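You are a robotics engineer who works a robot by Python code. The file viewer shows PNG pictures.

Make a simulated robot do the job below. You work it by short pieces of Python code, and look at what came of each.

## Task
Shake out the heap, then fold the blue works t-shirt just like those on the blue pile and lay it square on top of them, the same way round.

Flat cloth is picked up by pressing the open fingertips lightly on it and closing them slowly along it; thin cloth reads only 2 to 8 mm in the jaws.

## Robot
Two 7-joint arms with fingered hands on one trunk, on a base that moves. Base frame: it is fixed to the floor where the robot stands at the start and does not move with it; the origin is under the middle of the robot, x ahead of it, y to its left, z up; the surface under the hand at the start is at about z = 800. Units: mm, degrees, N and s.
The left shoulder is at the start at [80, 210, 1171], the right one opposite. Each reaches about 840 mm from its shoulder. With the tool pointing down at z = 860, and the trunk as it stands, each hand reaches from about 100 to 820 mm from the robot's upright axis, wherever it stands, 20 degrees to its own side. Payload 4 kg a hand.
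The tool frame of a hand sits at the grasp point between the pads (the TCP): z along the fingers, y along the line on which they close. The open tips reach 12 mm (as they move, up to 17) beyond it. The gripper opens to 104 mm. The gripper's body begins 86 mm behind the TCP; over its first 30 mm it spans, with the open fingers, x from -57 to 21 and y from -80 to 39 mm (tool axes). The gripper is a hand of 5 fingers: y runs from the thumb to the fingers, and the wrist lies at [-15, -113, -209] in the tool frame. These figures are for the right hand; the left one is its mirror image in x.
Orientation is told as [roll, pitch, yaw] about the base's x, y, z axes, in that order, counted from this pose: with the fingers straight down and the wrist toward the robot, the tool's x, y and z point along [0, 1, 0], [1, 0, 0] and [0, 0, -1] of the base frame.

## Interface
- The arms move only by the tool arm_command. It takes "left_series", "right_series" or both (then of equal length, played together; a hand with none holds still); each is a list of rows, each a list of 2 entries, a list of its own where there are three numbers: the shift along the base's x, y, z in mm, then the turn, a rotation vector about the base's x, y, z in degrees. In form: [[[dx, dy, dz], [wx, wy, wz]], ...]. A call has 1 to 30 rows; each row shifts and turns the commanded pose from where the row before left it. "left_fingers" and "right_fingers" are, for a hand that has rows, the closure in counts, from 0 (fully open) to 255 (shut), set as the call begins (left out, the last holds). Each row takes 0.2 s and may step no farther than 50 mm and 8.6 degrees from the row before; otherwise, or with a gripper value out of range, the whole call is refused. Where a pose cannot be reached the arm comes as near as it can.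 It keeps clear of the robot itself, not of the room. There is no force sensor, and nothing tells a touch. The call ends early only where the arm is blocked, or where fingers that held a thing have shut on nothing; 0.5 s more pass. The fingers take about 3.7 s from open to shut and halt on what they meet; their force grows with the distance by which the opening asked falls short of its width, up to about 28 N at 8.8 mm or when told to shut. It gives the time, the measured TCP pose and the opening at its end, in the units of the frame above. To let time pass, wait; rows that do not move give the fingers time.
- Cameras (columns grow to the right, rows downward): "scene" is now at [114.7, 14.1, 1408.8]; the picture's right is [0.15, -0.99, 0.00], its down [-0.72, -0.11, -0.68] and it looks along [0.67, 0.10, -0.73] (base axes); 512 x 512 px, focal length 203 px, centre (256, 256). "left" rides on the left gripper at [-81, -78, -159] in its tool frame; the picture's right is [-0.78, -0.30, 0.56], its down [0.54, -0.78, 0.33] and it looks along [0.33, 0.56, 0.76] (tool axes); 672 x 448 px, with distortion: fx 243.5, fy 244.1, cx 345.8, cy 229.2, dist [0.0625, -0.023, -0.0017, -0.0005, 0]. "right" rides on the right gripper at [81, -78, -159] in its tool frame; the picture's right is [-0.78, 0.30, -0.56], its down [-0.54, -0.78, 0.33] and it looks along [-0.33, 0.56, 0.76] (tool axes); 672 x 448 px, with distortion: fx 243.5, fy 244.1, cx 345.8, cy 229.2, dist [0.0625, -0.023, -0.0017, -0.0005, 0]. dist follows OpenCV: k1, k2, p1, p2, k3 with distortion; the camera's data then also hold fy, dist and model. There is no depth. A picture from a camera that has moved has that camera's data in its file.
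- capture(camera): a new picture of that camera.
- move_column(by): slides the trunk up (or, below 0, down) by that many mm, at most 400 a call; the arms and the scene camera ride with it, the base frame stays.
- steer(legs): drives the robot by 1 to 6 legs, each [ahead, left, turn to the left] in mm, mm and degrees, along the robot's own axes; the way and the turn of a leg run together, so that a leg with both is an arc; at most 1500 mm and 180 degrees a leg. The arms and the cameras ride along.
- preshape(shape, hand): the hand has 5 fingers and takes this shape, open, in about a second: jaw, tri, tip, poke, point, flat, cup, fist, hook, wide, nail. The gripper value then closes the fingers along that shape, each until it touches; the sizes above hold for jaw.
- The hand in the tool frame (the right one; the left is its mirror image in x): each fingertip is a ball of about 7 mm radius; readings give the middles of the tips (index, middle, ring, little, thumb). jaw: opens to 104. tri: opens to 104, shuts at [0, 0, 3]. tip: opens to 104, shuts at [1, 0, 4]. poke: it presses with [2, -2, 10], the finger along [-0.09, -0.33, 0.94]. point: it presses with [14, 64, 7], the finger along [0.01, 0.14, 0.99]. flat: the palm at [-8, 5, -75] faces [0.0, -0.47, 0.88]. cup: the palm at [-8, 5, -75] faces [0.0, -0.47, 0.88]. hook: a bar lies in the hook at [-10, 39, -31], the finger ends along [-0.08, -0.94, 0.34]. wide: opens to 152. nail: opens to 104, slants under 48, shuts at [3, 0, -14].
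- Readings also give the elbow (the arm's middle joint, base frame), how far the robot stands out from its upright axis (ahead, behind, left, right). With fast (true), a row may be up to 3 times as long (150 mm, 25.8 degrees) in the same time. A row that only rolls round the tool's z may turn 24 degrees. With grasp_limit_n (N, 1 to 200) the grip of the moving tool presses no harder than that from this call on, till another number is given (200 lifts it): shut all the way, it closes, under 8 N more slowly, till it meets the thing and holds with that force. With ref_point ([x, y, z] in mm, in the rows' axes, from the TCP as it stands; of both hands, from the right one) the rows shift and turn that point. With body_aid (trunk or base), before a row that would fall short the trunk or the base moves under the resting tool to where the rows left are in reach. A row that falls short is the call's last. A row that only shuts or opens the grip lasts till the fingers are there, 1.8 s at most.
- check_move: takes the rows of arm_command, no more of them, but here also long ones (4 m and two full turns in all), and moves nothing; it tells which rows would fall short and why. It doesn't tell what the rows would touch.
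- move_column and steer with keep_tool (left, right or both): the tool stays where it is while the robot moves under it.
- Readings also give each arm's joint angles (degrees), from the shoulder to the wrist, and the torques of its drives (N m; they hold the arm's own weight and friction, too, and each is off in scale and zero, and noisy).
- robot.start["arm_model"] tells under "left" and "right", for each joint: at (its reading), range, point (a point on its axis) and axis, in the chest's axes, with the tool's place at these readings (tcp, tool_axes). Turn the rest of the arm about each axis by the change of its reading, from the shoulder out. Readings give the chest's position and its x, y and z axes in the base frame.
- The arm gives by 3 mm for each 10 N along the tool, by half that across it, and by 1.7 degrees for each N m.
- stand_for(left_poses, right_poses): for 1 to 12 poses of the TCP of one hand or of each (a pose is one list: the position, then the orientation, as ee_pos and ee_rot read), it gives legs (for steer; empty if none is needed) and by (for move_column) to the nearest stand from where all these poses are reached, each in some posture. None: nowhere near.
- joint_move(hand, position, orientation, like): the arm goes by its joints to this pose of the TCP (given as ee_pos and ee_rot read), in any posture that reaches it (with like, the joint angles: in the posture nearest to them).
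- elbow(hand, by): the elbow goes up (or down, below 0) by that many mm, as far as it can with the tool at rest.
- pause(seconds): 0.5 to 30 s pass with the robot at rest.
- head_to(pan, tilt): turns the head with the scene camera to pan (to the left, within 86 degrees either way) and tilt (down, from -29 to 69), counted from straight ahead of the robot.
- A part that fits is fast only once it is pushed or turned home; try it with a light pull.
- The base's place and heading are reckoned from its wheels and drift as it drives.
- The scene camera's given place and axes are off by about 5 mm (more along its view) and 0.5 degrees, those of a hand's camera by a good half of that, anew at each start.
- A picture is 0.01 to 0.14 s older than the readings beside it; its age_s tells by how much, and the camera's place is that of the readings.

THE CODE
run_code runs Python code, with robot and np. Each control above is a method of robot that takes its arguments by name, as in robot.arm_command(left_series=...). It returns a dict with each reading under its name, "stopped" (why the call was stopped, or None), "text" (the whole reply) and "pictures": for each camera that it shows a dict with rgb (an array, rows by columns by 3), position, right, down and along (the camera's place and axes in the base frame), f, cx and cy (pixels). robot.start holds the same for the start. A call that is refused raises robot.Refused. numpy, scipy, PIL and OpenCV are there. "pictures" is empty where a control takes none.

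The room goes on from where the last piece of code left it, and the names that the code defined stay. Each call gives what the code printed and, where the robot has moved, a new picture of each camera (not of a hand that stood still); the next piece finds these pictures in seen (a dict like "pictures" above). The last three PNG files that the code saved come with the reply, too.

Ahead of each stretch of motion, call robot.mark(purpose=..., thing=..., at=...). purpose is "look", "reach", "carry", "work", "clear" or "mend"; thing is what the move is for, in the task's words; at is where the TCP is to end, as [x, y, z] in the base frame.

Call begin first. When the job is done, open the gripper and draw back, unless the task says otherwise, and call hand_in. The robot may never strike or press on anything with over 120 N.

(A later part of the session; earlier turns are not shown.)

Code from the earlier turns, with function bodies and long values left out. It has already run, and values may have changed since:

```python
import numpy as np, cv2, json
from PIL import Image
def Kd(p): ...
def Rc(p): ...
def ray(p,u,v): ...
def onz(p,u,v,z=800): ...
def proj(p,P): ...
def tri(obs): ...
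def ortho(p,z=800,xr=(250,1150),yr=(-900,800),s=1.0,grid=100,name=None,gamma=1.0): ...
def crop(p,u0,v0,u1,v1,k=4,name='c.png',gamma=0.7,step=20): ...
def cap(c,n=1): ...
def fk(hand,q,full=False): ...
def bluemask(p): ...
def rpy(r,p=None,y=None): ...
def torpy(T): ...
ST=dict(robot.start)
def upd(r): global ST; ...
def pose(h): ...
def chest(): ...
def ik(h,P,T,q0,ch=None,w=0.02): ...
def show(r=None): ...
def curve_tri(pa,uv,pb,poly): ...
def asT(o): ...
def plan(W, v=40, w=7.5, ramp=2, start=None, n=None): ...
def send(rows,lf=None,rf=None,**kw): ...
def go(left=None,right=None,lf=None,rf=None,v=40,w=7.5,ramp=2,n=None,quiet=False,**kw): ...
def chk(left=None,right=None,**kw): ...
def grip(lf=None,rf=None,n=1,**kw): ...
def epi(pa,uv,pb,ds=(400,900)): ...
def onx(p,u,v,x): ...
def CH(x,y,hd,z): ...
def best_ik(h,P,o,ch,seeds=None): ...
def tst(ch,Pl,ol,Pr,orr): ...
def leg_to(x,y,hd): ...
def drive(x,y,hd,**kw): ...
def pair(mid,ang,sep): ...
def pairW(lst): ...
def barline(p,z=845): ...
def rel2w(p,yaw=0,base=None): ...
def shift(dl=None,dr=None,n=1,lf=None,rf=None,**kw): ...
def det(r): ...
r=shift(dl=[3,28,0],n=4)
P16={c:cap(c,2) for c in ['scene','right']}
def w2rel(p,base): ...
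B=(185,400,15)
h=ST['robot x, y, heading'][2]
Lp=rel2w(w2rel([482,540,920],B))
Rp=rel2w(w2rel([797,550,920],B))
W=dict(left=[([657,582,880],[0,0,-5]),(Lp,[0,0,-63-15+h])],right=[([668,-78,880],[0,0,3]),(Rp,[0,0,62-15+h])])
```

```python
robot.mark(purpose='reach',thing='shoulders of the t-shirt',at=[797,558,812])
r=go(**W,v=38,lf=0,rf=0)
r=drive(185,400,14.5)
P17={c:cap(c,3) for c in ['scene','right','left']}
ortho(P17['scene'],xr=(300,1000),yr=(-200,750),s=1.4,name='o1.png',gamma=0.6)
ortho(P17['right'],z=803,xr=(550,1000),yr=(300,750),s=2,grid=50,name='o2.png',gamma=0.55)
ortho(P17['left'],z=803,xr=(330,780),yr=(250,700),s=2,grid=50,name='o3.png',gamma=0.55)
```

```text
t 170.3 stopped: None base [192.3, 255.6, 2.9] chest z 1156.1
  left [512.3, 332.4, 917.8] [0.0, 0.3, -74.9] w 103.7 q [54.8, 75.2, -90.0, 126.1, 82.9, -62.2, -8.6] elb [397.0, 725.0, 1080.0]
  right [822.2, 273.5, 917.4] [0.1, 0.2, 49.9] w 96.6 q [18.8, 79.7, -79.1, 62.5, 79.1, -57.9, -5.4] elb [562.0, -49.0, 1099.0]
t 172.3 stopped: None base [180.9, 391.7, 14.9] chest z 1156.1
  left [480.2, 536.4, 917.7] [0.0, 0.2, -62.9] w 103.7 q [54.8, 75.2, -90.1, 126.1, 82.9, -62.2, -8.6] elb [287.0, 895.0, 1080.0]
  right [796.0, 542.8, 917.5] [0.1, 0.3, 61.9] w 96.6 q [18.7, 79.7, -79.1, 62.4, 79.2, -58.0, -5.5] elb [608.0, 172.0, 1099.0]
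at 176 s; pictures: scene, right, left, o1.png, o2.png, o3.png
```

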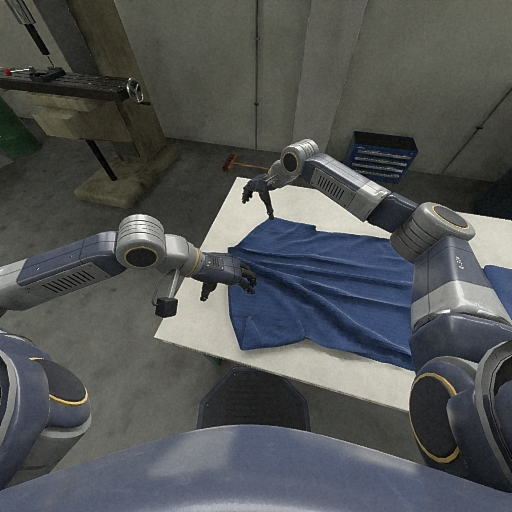

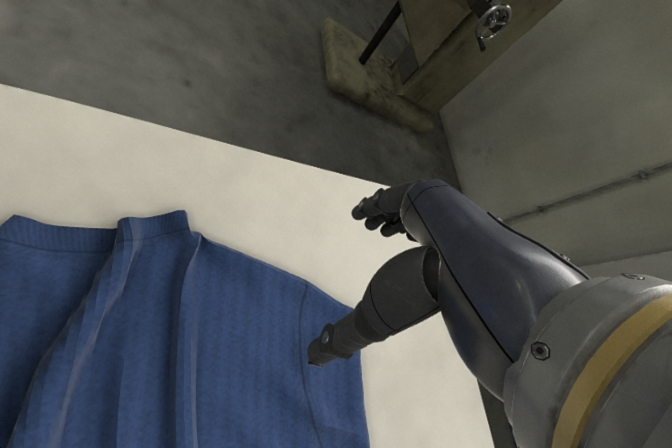

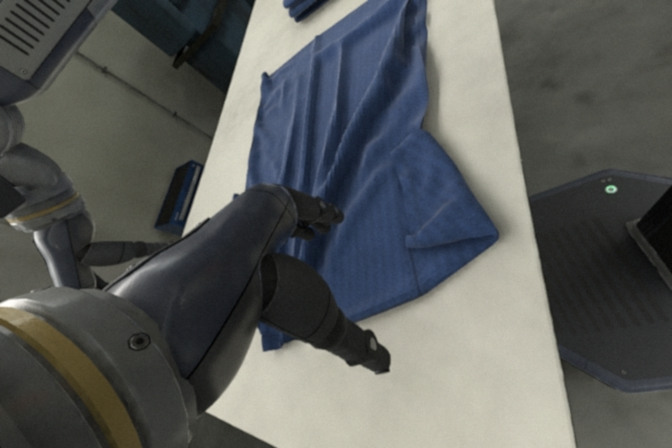

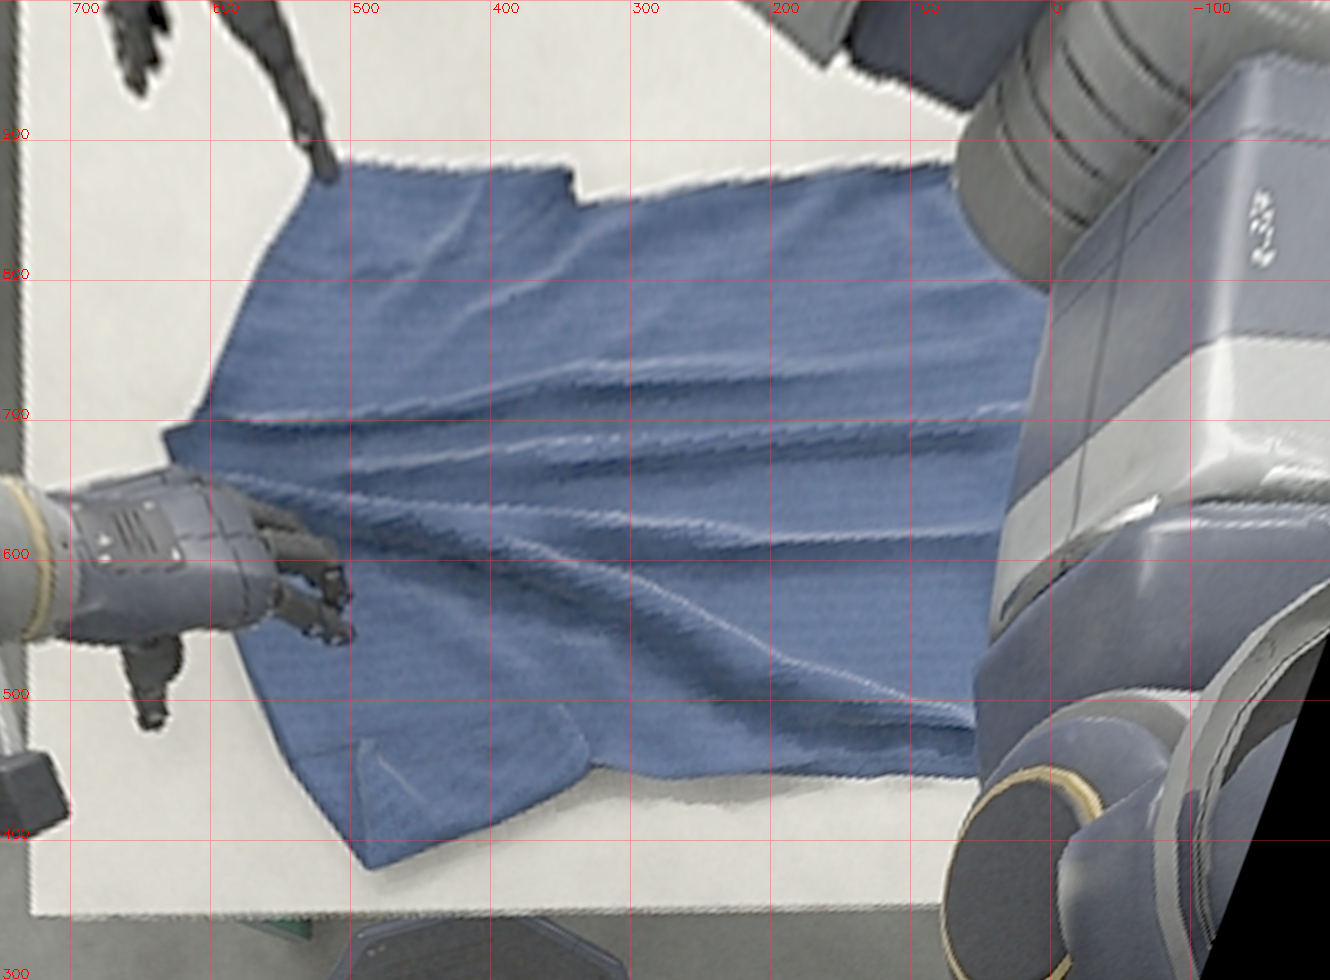

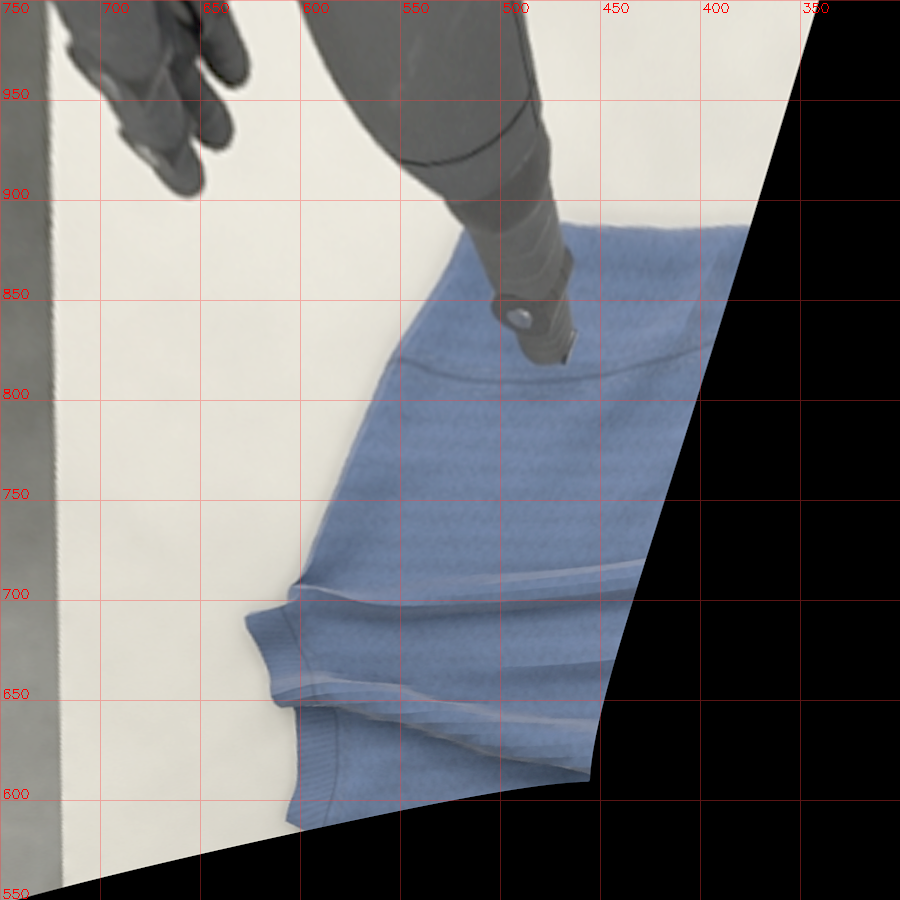

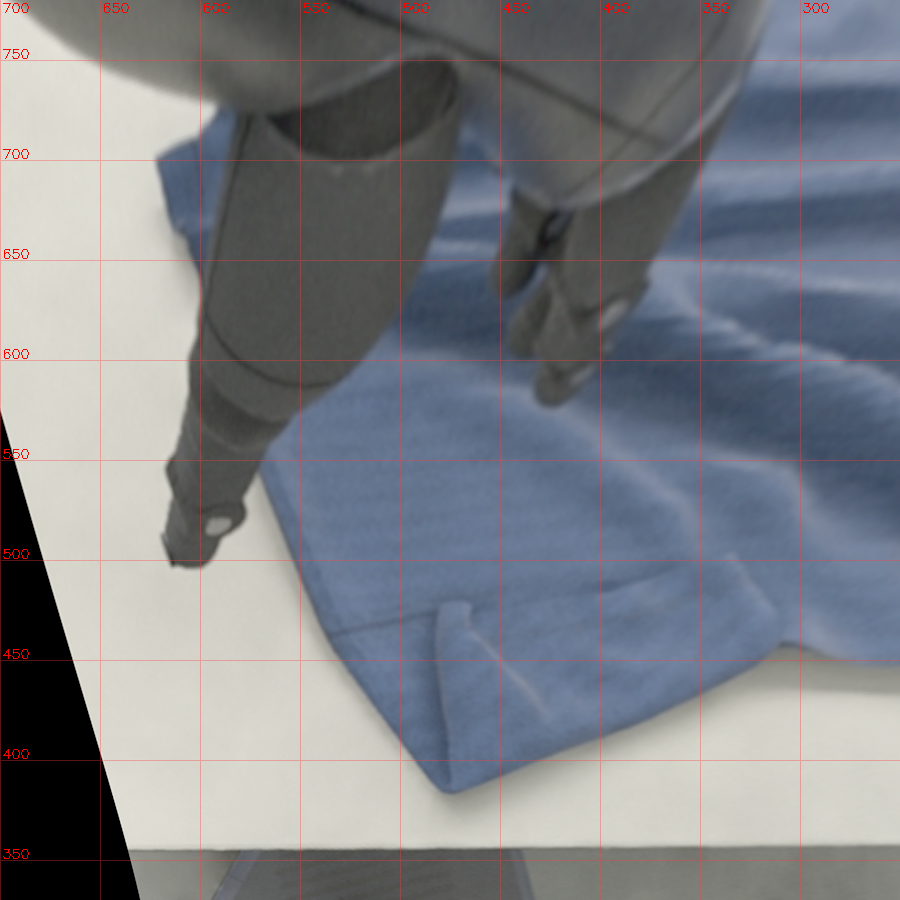

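```python
r=go(left=[([491,528,835],[0,0,-68]),([491,528,814],[0,0,-68])],right=[([799,545,835],[0,0,65]),([799,545,814],[0,0,65])],v=25,lf=0,rf=0); det(r)
def both(name,u=(260,460),v=(170,390),k=3):
    a=crop(cap('left'),u[0],v[0],u[1],v[1],k,'/tmp/x.png',gamma=0.55); b=crop(cap('right'),692-u[1],v[0],692-u[0],v[1],k,'/tmp/x.png',gamma=0.55)
    im=np.hstack([a,b]); Image.fromarray(im).save(name); return im
both('a.png')
```

```text
t 180.5 stopped: None base [180.9, 391.7, 14.9] chest z 1156.2
  left [491.0, 526.6, 814.1] [-0.2, -0.1, -67.8] w 103.7 q [55.0, 64.0, -107.4, 115.4, 72.7, -51.8, -22.6] elb [281.0, 878.0, 1030.0]
  right [798.9, 544.7, 814.6] [0.0, 0.1, 64.7] w 96.6 q [16.1, 69.1, -81.3, 54.3, 77.5, -48.6, -16.0] elb [594.0, 186.0, 1047.0]
left [491.0, 526.6, 814.1] [-0.2, -0.1, -67.8] 103.7 [[-5.9, 58.1, 3.6], [10.9, 58.9, 4.8], [27.8, 60.2, 0.4], [43.6, 56.8, -19.4], [-0.1, -59.9, 2.2]] [0.04, 7.45, 3.76, 2.54, 0.3, 0.79, 0.03]
right [798.9, 544.7, 814.6] [0.0, 0.1, 64.7] 96.6 [[6.2, 58.6, 1.8], [-10.4, 59.1, 3.6], [-27.3, 59.8, 0.0], [-42.9, 56.7, -19.1], [0.3, -60.4, 2.7]] [0.18, 13.37, 3.7, 2.3, 0.18, 0.83, -0.11]
at 182 s; pictures: scene, right, left, x.png, a.png
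```

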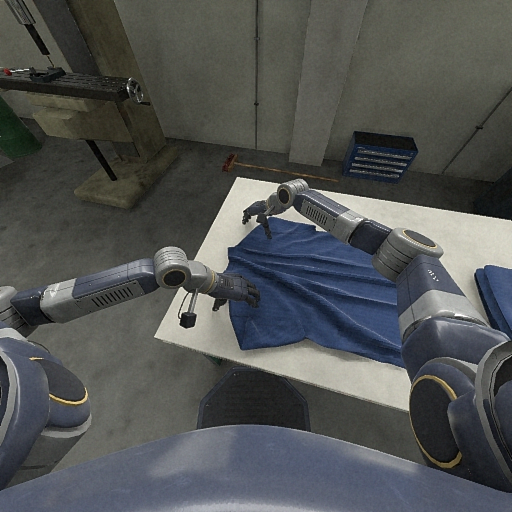

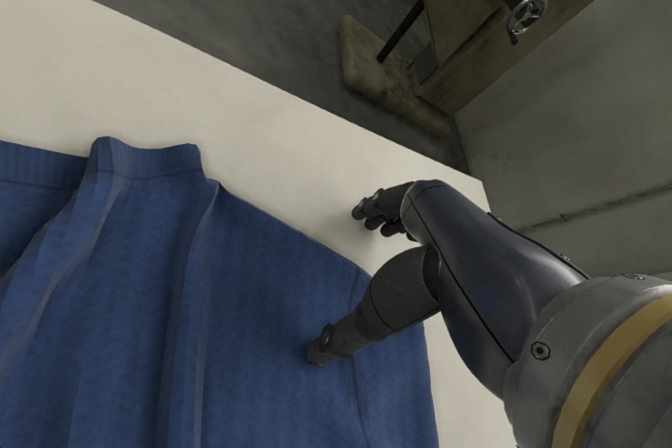

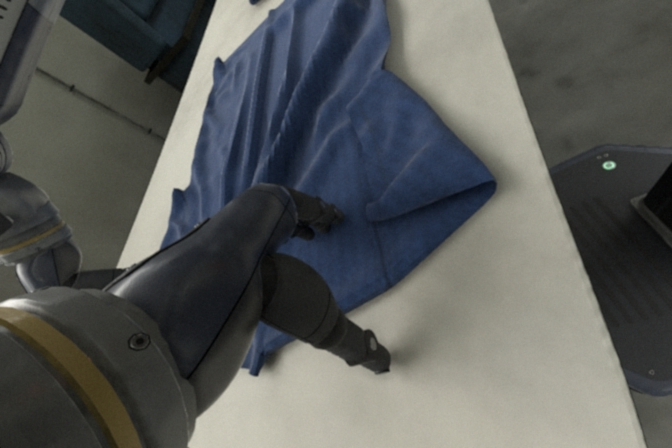

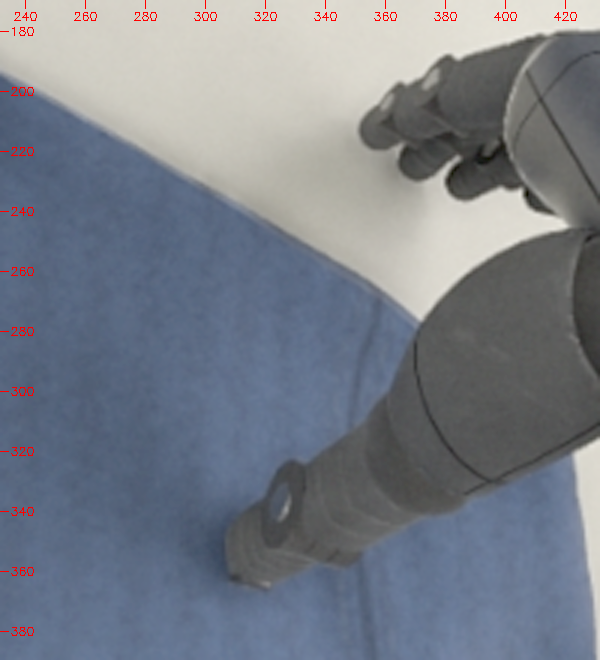

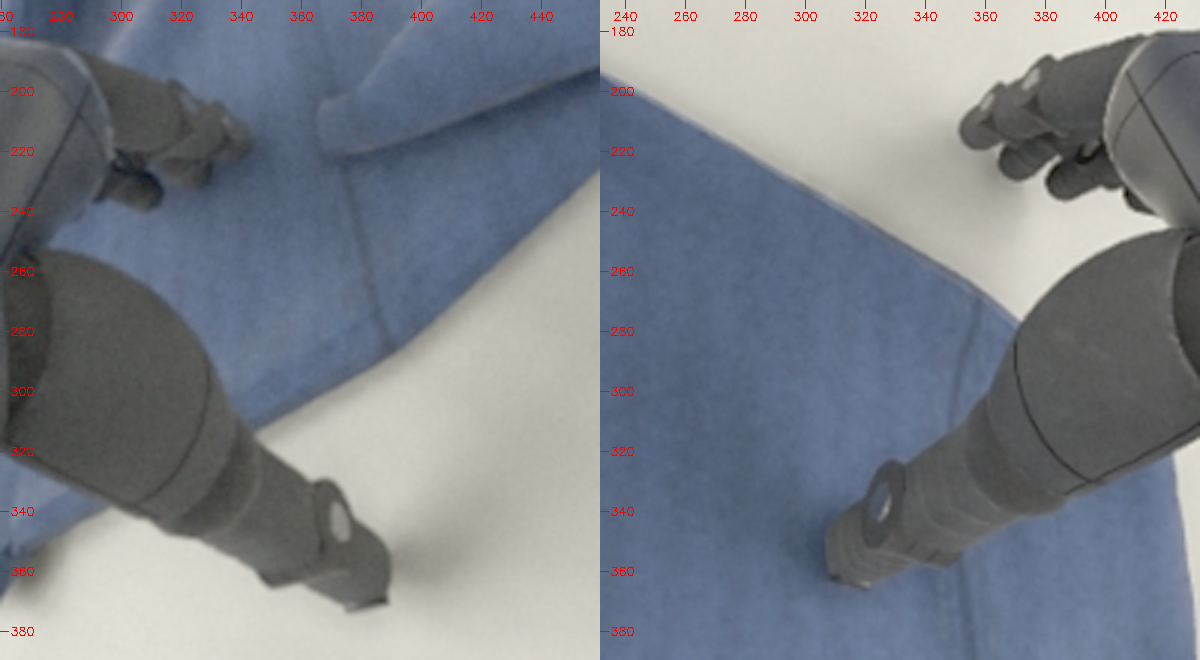

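```python
def view(p,u0,v0,u1,v1,k=3,gamma=0.55):
    im=cv2.resize(p['rgb'][v0:v1,u0:u1],None,fx=k,fy=k,interpolation=cv2.INTER_CUBIC); return (255*(im/255.)**gamma).astype(np.uint8)
def both(name=None,k=3):
    im=np.hstack([view(cap('left'),260,170,460,390,k),view(cap('right'),232,170,432,390,k)])
    if name: Image.fromarray(im).save(name)
    return im
r=shift([0,0,-2],[0,0,-2.7],n=1,lf=90,rf=90); r=grip(lf=90,rf=90,n=1); det(r); a=both()
r=grip(lf=170,rf=170,n=1); det(r); b=both()
Image.fromarray(np.vstack([a,b])).save('a.png')
```

```text
left [491.5, 526.8, 812.9] [-0.2, -0.4, -67.8] 68.0 [[-5.8, 40.1, 3.7], [11.1, 41.5, 3.7], [27.8, 41.1, 0.3], [41.9, 42.1, -12.3], [-0.1, -40.9, 3.1]] [-0.25, 7.47, 2.85, 2.59, 0.12, 0.45, -0.07]
right [798.8, 545.5, 812.3] [0.0, 0.2, 64.7] 70.7 [[5.8, 41.3, 4.0], [-10.5, 41.3, 4.2], [-26.9, 41.4, 0.4], [-43.1, 43.3, -13.2], [-0.4, -46.2, 3.1]] [0.65, 12.42, 2.79, 2.43, -0.07, 0.58, -0.08]
left [491.1, 526.8, 811.9] [-0.1, 0.0, -67.9] 24.1 [[-5.4, 13.1, 2.3], [11.4, 16.4, 1.7], [28.3, 14.8, 0.6], [42.4, 17.2, -12.4], [-0.8, -9.9, 0.7]] [-0.42, 7.87, 3.68, 3.04, 0.16, 0.65, 0.04]
right [799.0, 544.8, 811.7] [0.0, 0.1, 64.6] 23.1 [[6.3, 12.9, 2.0], [-11.4, 16.3, 3.0], [-27.3, 14.8, 0.2], [-42.3, 17.4, -12.7], [0.9, -9.0, 0.4]] [0.29, 13.19, 3.52, 2.77, 0.07, 0.76, -0.02]
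at 188 s; pictures: scene, right, left, a.png
```

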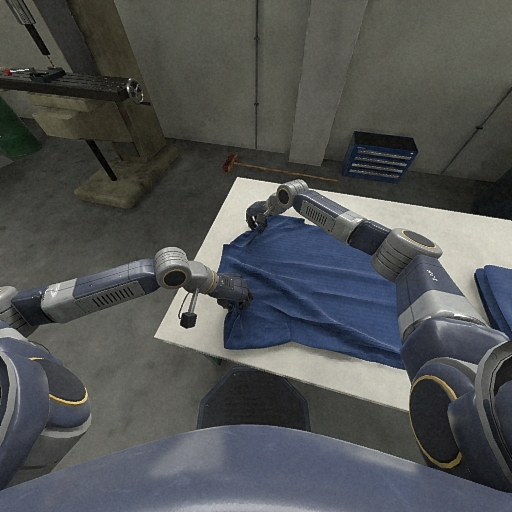

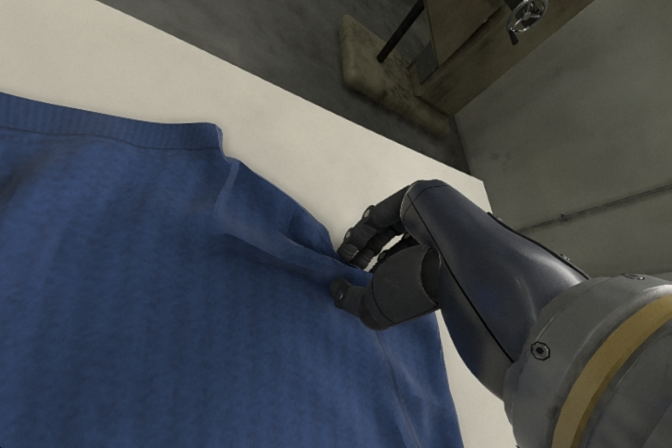

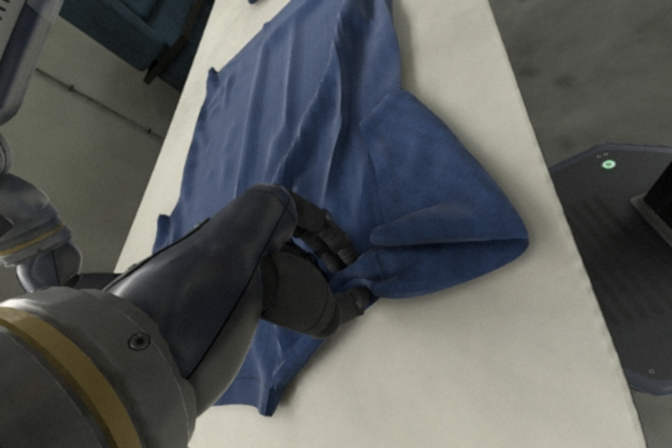

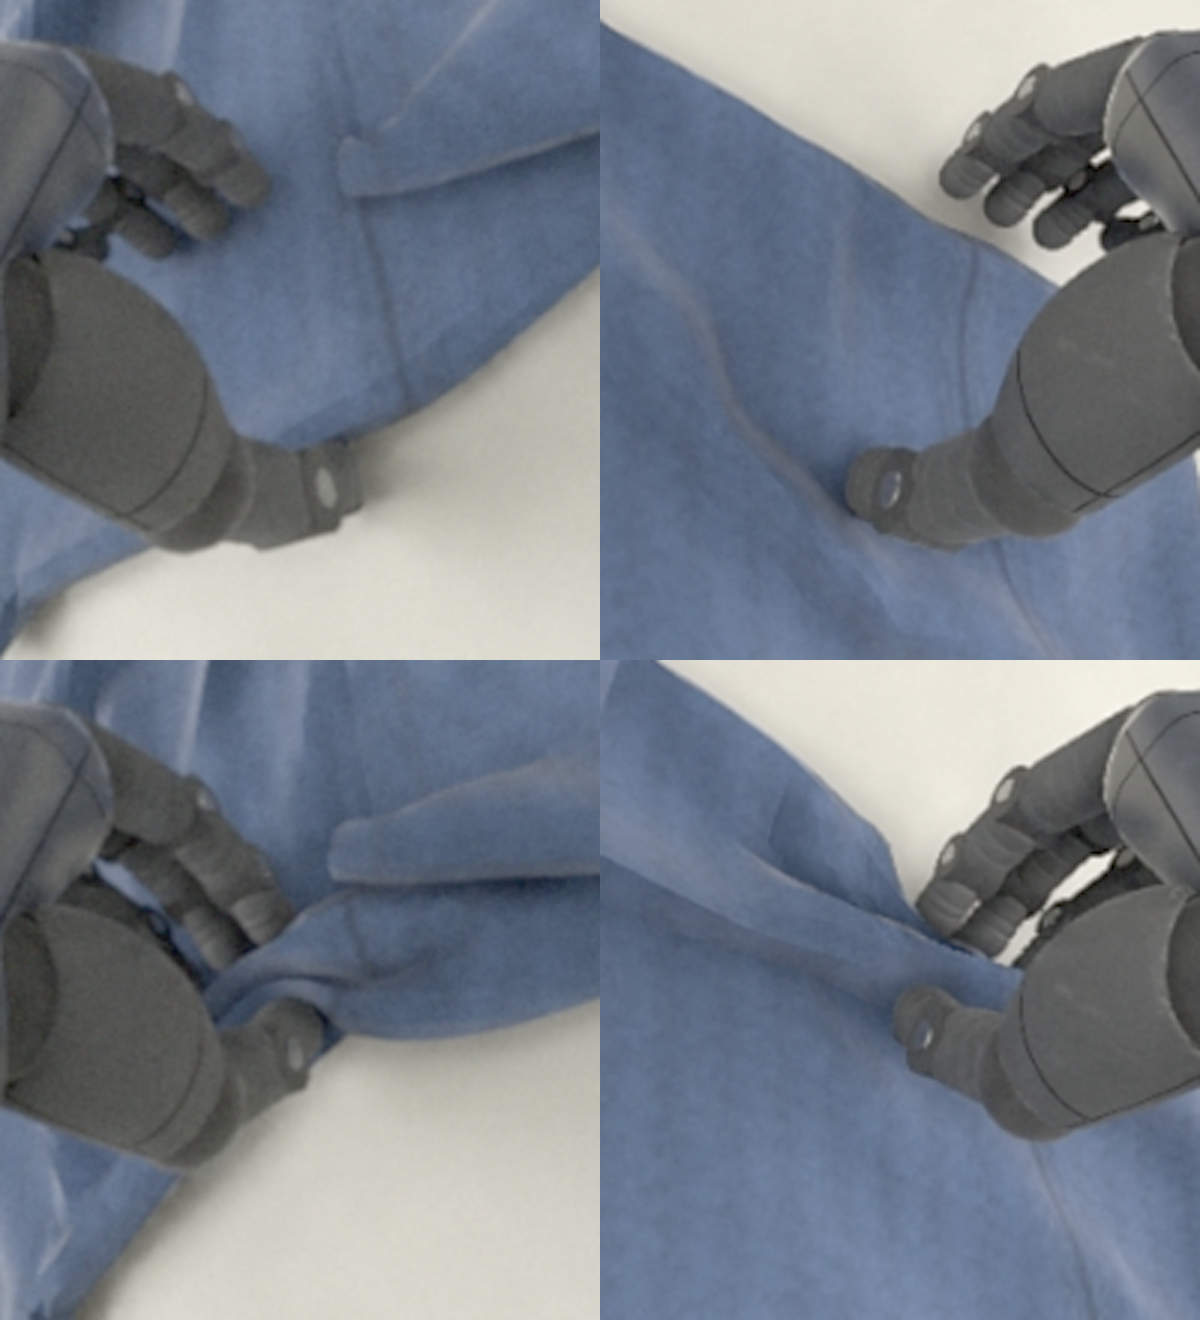

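```python
r=grip(lf=255,rf=255,n=2); det(r); a=both()
robot.mark(purpose='work',thing='shake the sleeves out, holding the shoulders',at=[850,400,1080])
r=shift([0,-8,36],[6,-8,36],n=3); det(r); b=both()
Image.fromarray(np.vstack([a,b])).save('a.png')
```

```text
left [491.6, 526.6, 813.3] [-0.1, -0.1, -67.9] 5.4 [[-9.3, 8.8, 4.2], [10.1, 8.7, 2.5], [27.8, 4.8, 1.6], [43.1, 5.8, -11.8], [-2.5, -5.1, -0.4]] [-0.81, 7.44, 3.27, 2.35, 0.32, 0.35, -0.05]
right [798.3, 544.6, 812.6] [-0.1, 0.0, 65.1] 5.8 [[1.2, 9.1, 3.7], [-10.9, 8.2, 3.1], [-28.2, 4.6, 0.5], [-42.4, 5.1, -12.7], [0.1, -7.3, 1.0]] [0.21, 12.35, 3.14, 2.54, 0.2, 0.35, -0.11]
left [491.3, 518.8, 848.1] [-0.2, 0.1, -67.9] 1.4 [[-6.3, 7.9, 4.6], [10.7, 6.6, 4.4], [28.4, 1.1, 0.4], [43.5, 3.0, -12.1], [-0.2, -2.9, 0.1]] [-0.46, 7.36, 3.81, 2.46, 0.25, 0.88, 0.02]
right [804.8, 536.2, 847.0] [0.0, 0.1, 65.1] 1.4 [[6.6, 7.6, 4.9], [-9.0, 8.0, 5.2], [-27.9, 1.4, 0.4], [-42.3, 1.9, -11.9], [2.4, -7.0, 1.6]] [0.23, 14.44, 4.25, 2.51, 0.22, 0.68, -0.11]
at 193 s; pictures: scene, right, left, a.png
```

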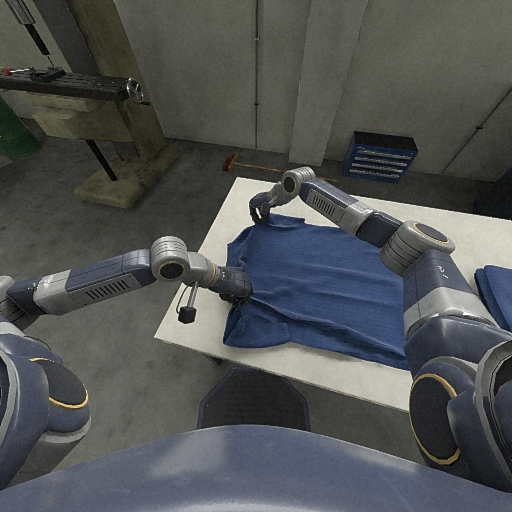

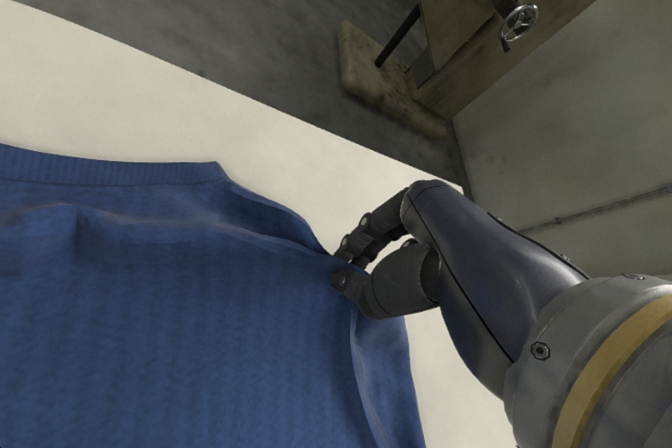

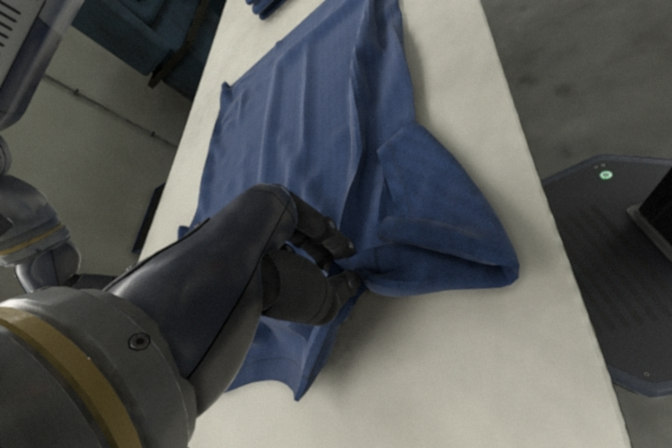

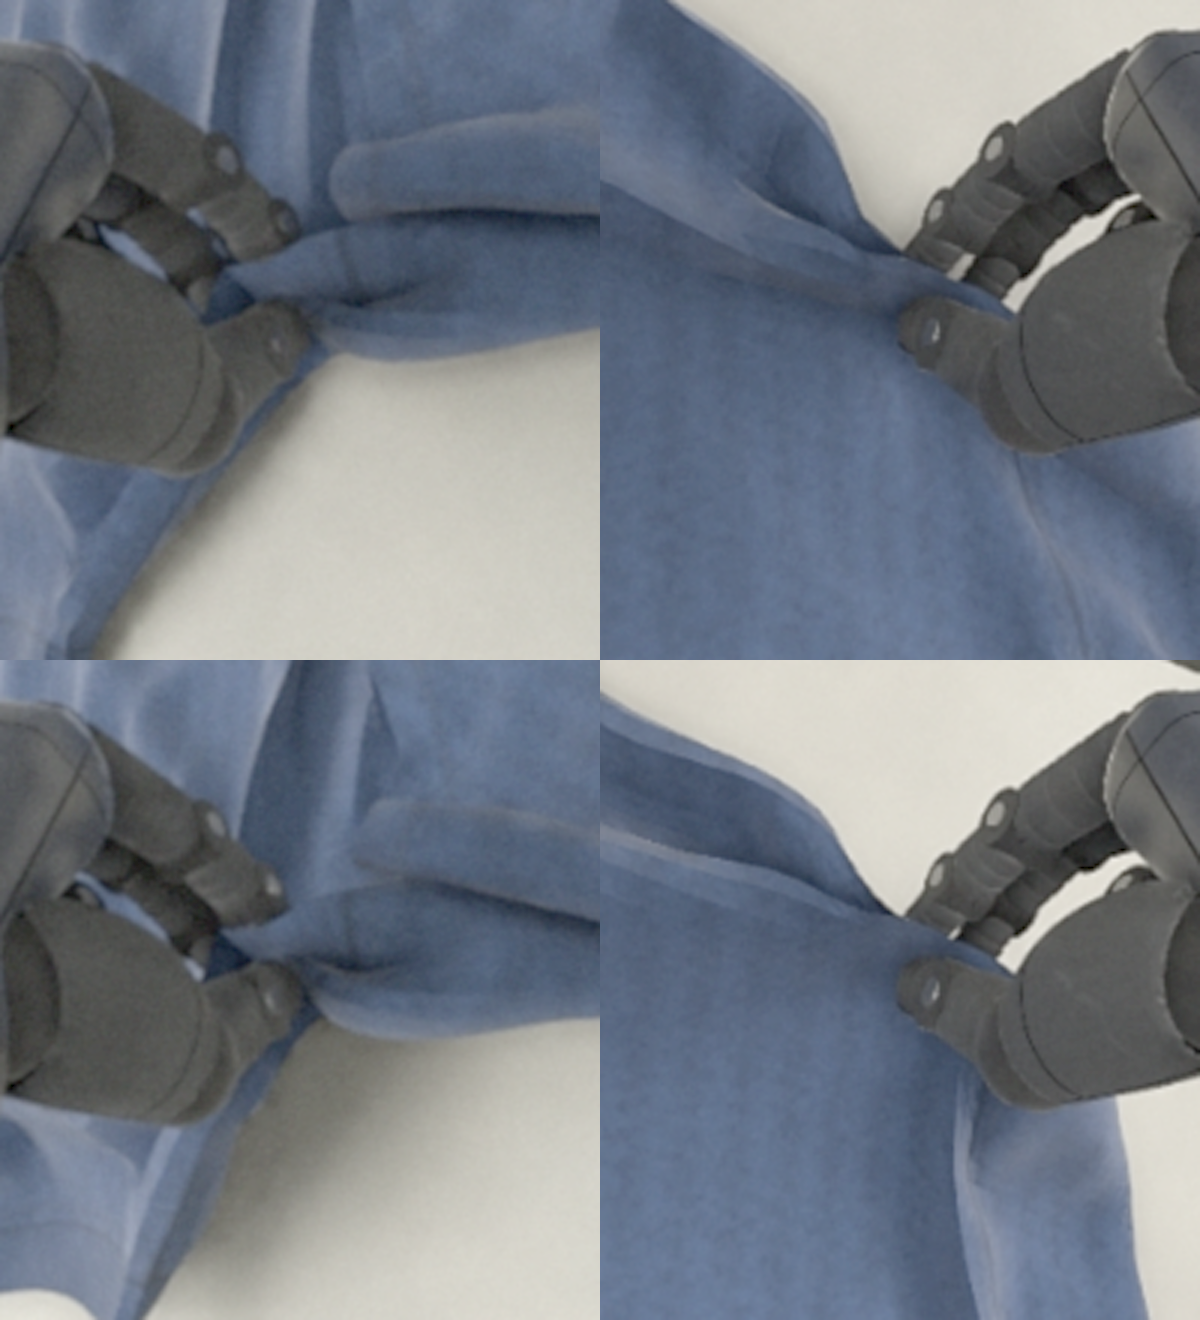

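```python
W=dict(left=[([505,455,960],[0,-8,-72]),([515,400,1090],[0,-15,-75])],right=[([828,460,960],[0,-8,68]),([840,400,1090],[0,-15,68])])
chk(**W)
r=go(**W,v=28)
P18={c:cap(c,1) for c in ['scene','right','left']}
crop(P18['scene'],170,120,430,390,4,'c1.png',gamma=0.55)
```

```text
every row is in reach
left fingertips at the last pose, as now bent (base frame): [[512.0, 389.0, 1088.0], [527.0, 395.0, 1088.0], [542.0, 406.0, 1090.0], [556.0, 411.0, 1103.0], [514.0, 403.0, 1090.0]]
right fingertips at the last pose, as now bent (base frame): [[837.0, 411.0, 1087.0], [852.0, 405.0, 1087.0], [866.0, 390.0, 1089.0], [878.0, 383.0, 1102.0], [835.0, 394.0, 1086.0]]
t 200.1 stopped: None base [180.9, 391.7, 14.9] chest z 1157.5
  left [514.6, 400.3, 1089.6] [0.1, -14.9, -75.2] w 1.0 q [25.8, 87.0, -62.7, 112.2, 100.3, -64.4, -2.8] elb [421.0, 825.0, 1133.0]
  right [840.1, 400.5, 1090.0] [-0.1, -15.2, 67.9] w 0.0 q [39.7, 86.8, -60.1, 64.8, 99.8, -69.8, -31.2] elb [580.0, 70.0, 1131.0]
at 201 s; pictures: scene, right, left, c1.png
```

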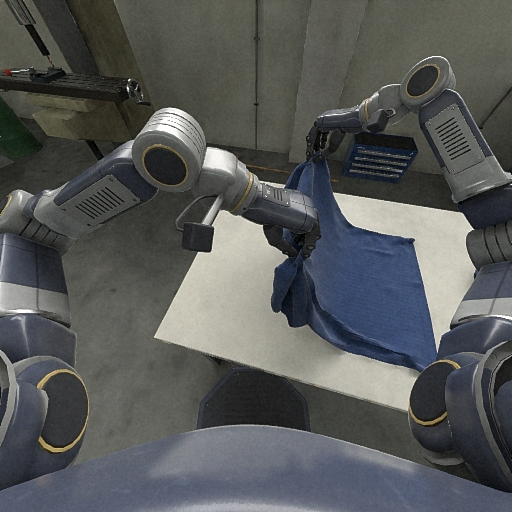

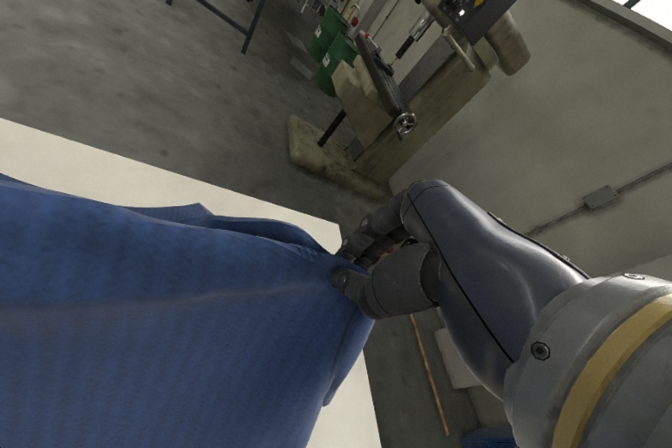

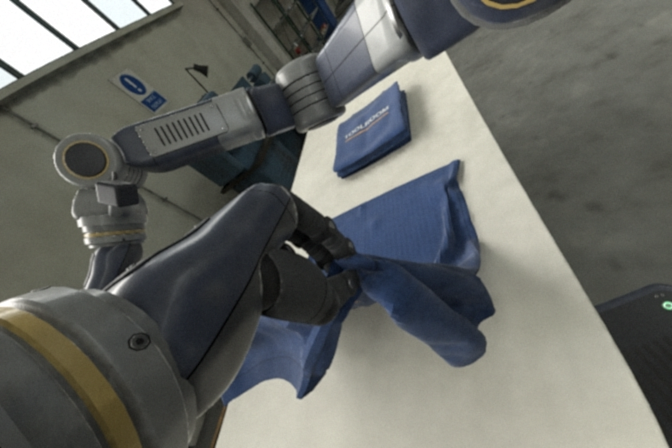

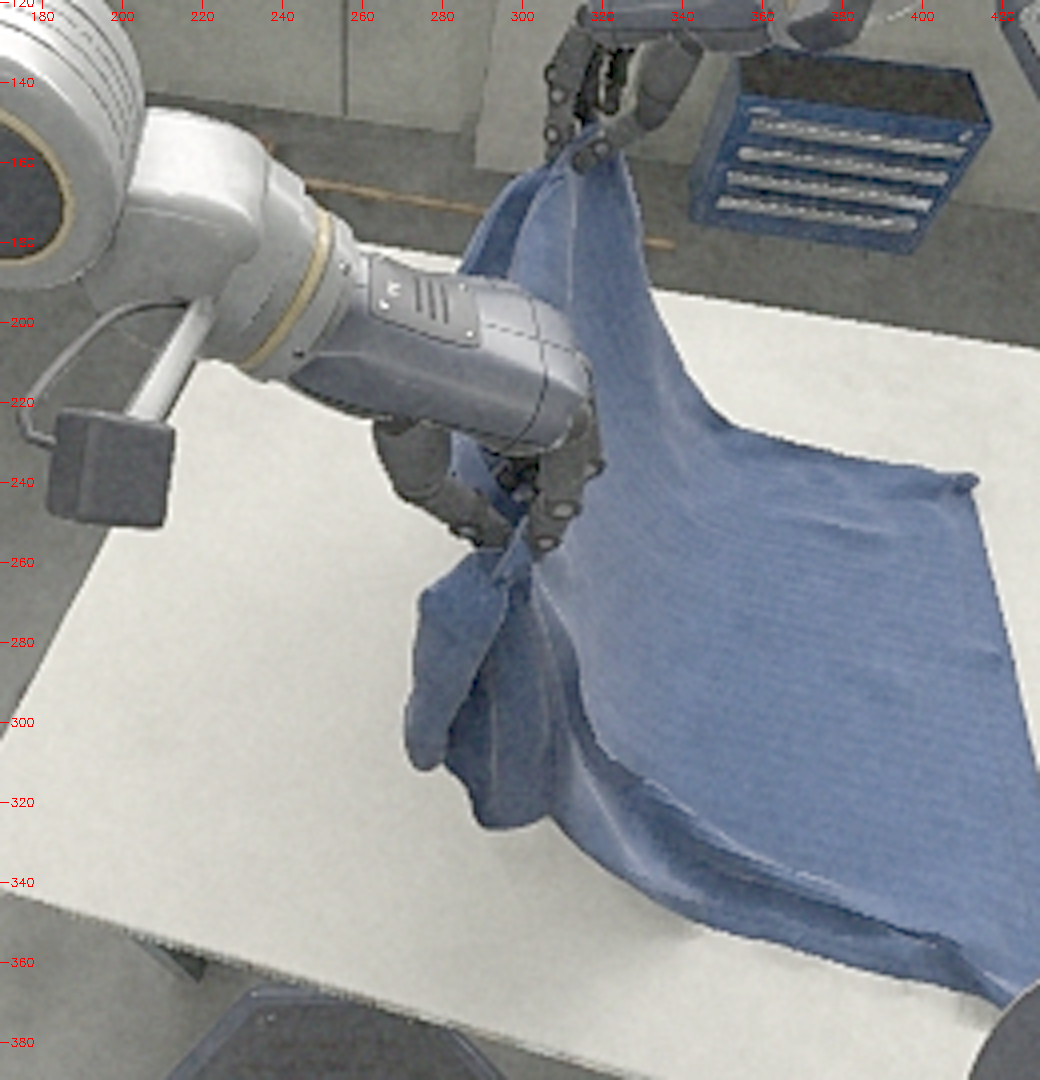

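```python
P18={c:cap(c,3) for c in ['scene','right','left']}
S,L,R_=P18['scene'],P18['left'],P18['right']
print('near tip',tri([(S,276,312),(L,462,366)]),'\nnear underarm',tri([(S,293,326),(L,494,312)]))
print('hem',onz(S,413,240).round(),onz(L,459,161).round())
for x in epi(R_,(326,405),S,(200,450)): print(x)
W=dict(left=[([515,470,1010],[-25,-8,-75])],right=[([840,470,1010],[-25,-8,70])])
chk(**W)
ch=chest()
tst(ch,[575,520,880],[-20,0,-75],[780,520,880],[-20,0,70])
tst(ch,[515,555,818],[0,0,-72],[840,555,818],[-10,0,68])
```

```text
near tip (array([520.6163578 , 412.63989013, 783.79400917]), [array([ 2.2, -3.3]), array([9. , 3.6])]) 
near underarm (array([454.03497462, 368.64447518, 871.36408896]), [array([ 0.3, -0.3]), array([1.1, 0.5])])
hem [902. -16. 800.] [438. -10. 800.]
([835.0, 321.0, 1059.0], [343.0, 173.0])
([864.0, 321.0, 1018.0], [339.0, 180.0])
([893.0, 320.0, 977.0], [335.0, 186.0])
([921.0, 320.0, 935.0], [332.0, 191.0])
([950.0, 320.0, 894.0], [329.0, 196.0])
every row is in reach
left fingertips at the last pose, as now bent (base frame): [[511.0, 458.0, 1010.0], [525.0, 464.0, 1003.0], [540.0, 474.0, 998.0], [559.0, 477.0, 1004.0], [515.0, 473.0, 1010.0]]
right fingertips at the last pose, as now bent (base frame): [[840.0, 480.0, 1005.0], [854.0, 473.0, 1012.0], [864.0, 460.0, 1022.0], [870.0, 455.0, 1039.0], [837.0, 464.0, 1007.0]]
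 L [575, 520, 880] [-20, 0, -75] [ 20.7  48.3 -50.5  80.8  79.6 -99.6 -37.8] err 0.0 elb [373. 753. 949.]
 R [780, 520, 880] [-20, 0, 70] [ 20.3  60.7 -67.9  78.4  42.9 -63.6 -11.7] err 0.0 elb [ 572.  167. 1003.]
 L [515, 555, 818] [0, 0, -72] [ 58.   43.8 -88.5 108.2  70.7 -76.5 -43.2] err 0.0 elb [249. 818. 941.]
 R [840, 555, 818] [-10, 0, 68] [  4.7  61.2 -52.2  44.7  51.9 -54.7 -29.6] err 0.0 elb [ 573.  239. 1002.]
at 201 s; pictures: scene
```

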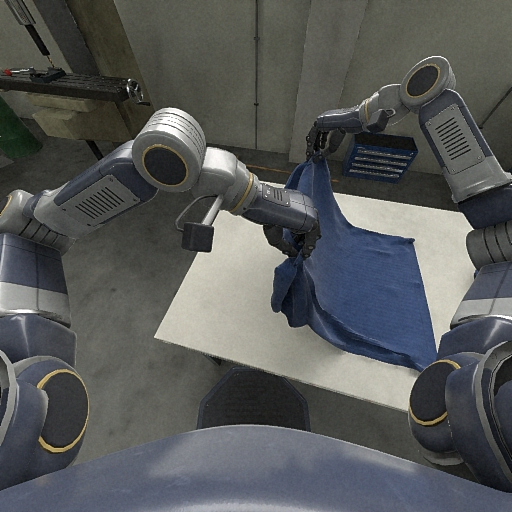

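```python
robot.mark(purpose='work',thing='lay the t-shirt flat, sleeves out',at=[840,555,818])
r=go(**W,v=22,w=4)
P19={c:cap(c,1) for c in ['scene','right','left']}
crop(P19['scene'],170,120,430,390,4,'c1.png',gamma=0.55)
```

```text
t 203.7 stopped: None base [180.9, 391.7, 14.9] chest z 1155.6
  left [515.7, 470.6, 1009.8] [-24.9, -8.2, -75.1] w 1.0 q [31.8, 73.8, -70.2, 96.6, 116.1, -79.9, -20.0] elb [388.0, 838.0, 1065.0]
  right [840.6, 469.1, 1010.2] [-24.7, -7.8, 70.0] w 0.0 q [33.6, 86.2, -78.1, 80.1, 68.2, -52.7, -12.3] elb [593.0, 97.0, 1131.0]
at 204 s; pictures: scene, right, left, c1.png
```

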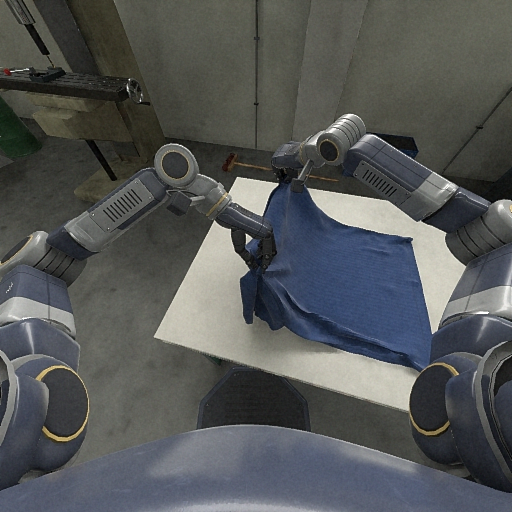

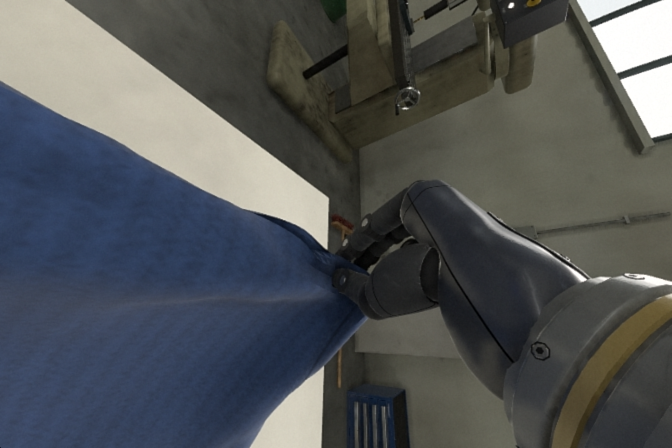

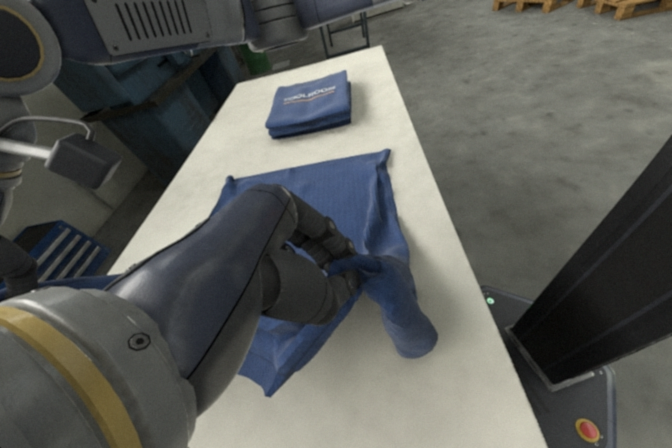

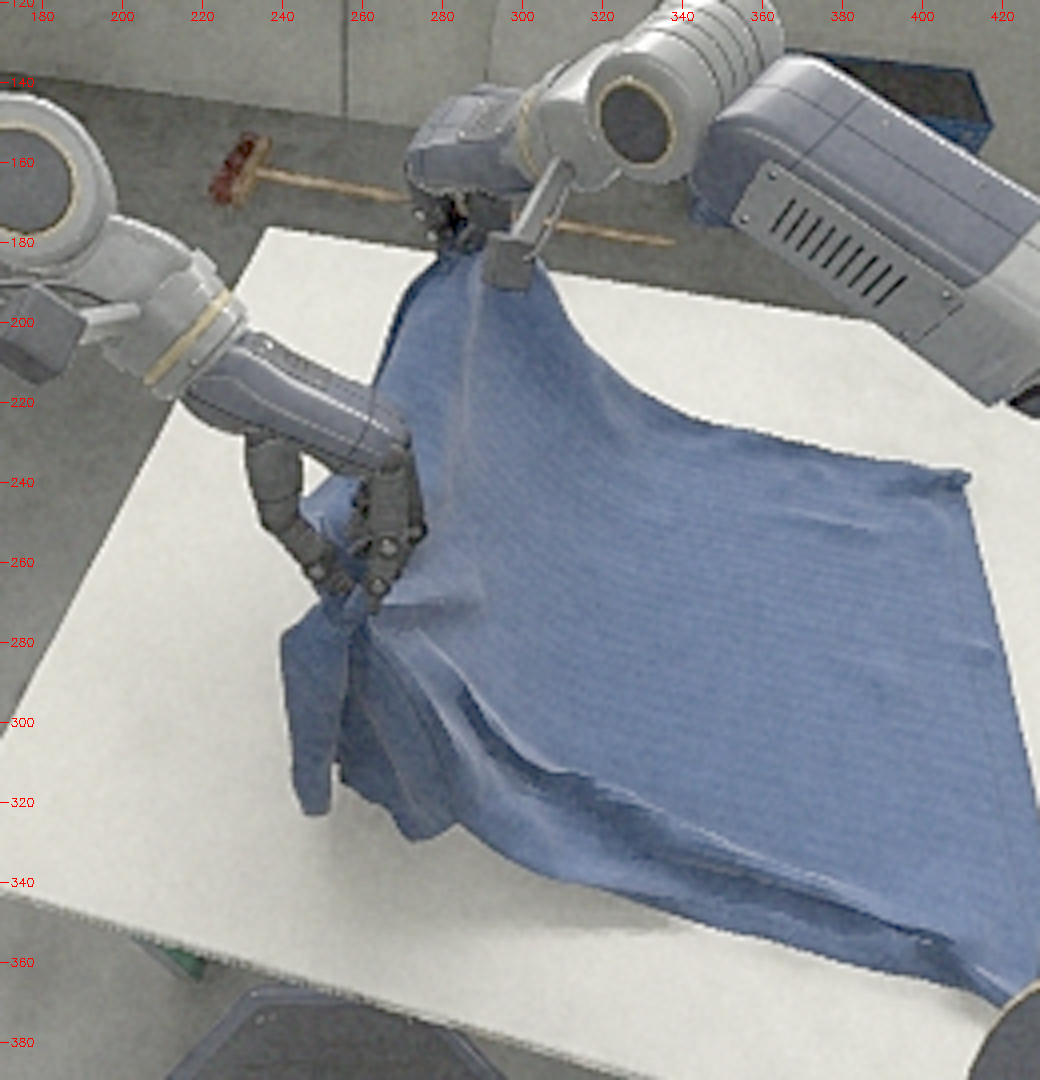

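```python
W=dict(left=[([517,488,978],[-22,-5,-76]),([562,512,922],[-10,0,-80]),([598,535,855],[0,0,-85]),([600,545,826],[0,0,-85])],
       right=[([838,488,978],[-22,-5,74]),([793,512,922],[-10,0,86]),([762,535,855],[0,0,95]),([760,545,826],[0,0,95])])
chk(**W)
```

```text
every row is in reach
left fingertips at the last pose, as now bent (base frame): [[595.0, 534.0, 821.0], [611.0, 538.0, 822.0], [628.0, 546.0, 827.0], [643.0, 545.0, 839.0], [599.0, 547.0, 826.0]]
right fingertips at the last pose, as now bent (base frame): [[753.0, 554.0, 821.0], [770.0, 554.0, 821.0], [787.0, 549.0, 826.0], [801.0, 550.0, 839.0], [758.0, 538.0, 824.0]]
at 204 s; pictures: scene
```

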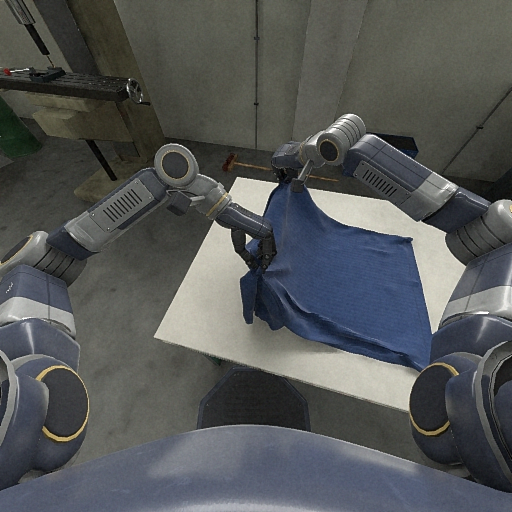

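```python
r=go(**W,v=22,w=5)
P20={c:cap(c,1) for c in ['scene','right','left']}
ortho(P20['scene'],xr=(300,1100),yr=(-100,750),s=1.4,name='o1.png',gamma=0.6)
```

```text
t 207.9 stopped: None base [180.9, 391.7, 14.9] chest z 1156.0
  left [599.7, 544.1, 826.5] [0.2, 0.1, -84.7] w 1.0 q [35.8, 62.8, -85.3, 85.4, 92.4, -69.8, -56.8] elb [359.0, 835.0, 1017.0]
  right [759.9, 545.1, 826.2] [-0.2, -0.4, 94.7] w 0.0 q [14.5, 69.5, -76.6, 49.5, 95.6, -61.8, -54.8] elb [595.0, 194.0, 1047.0]
at 208 s; pictures: scene, right, left, o1.png
```

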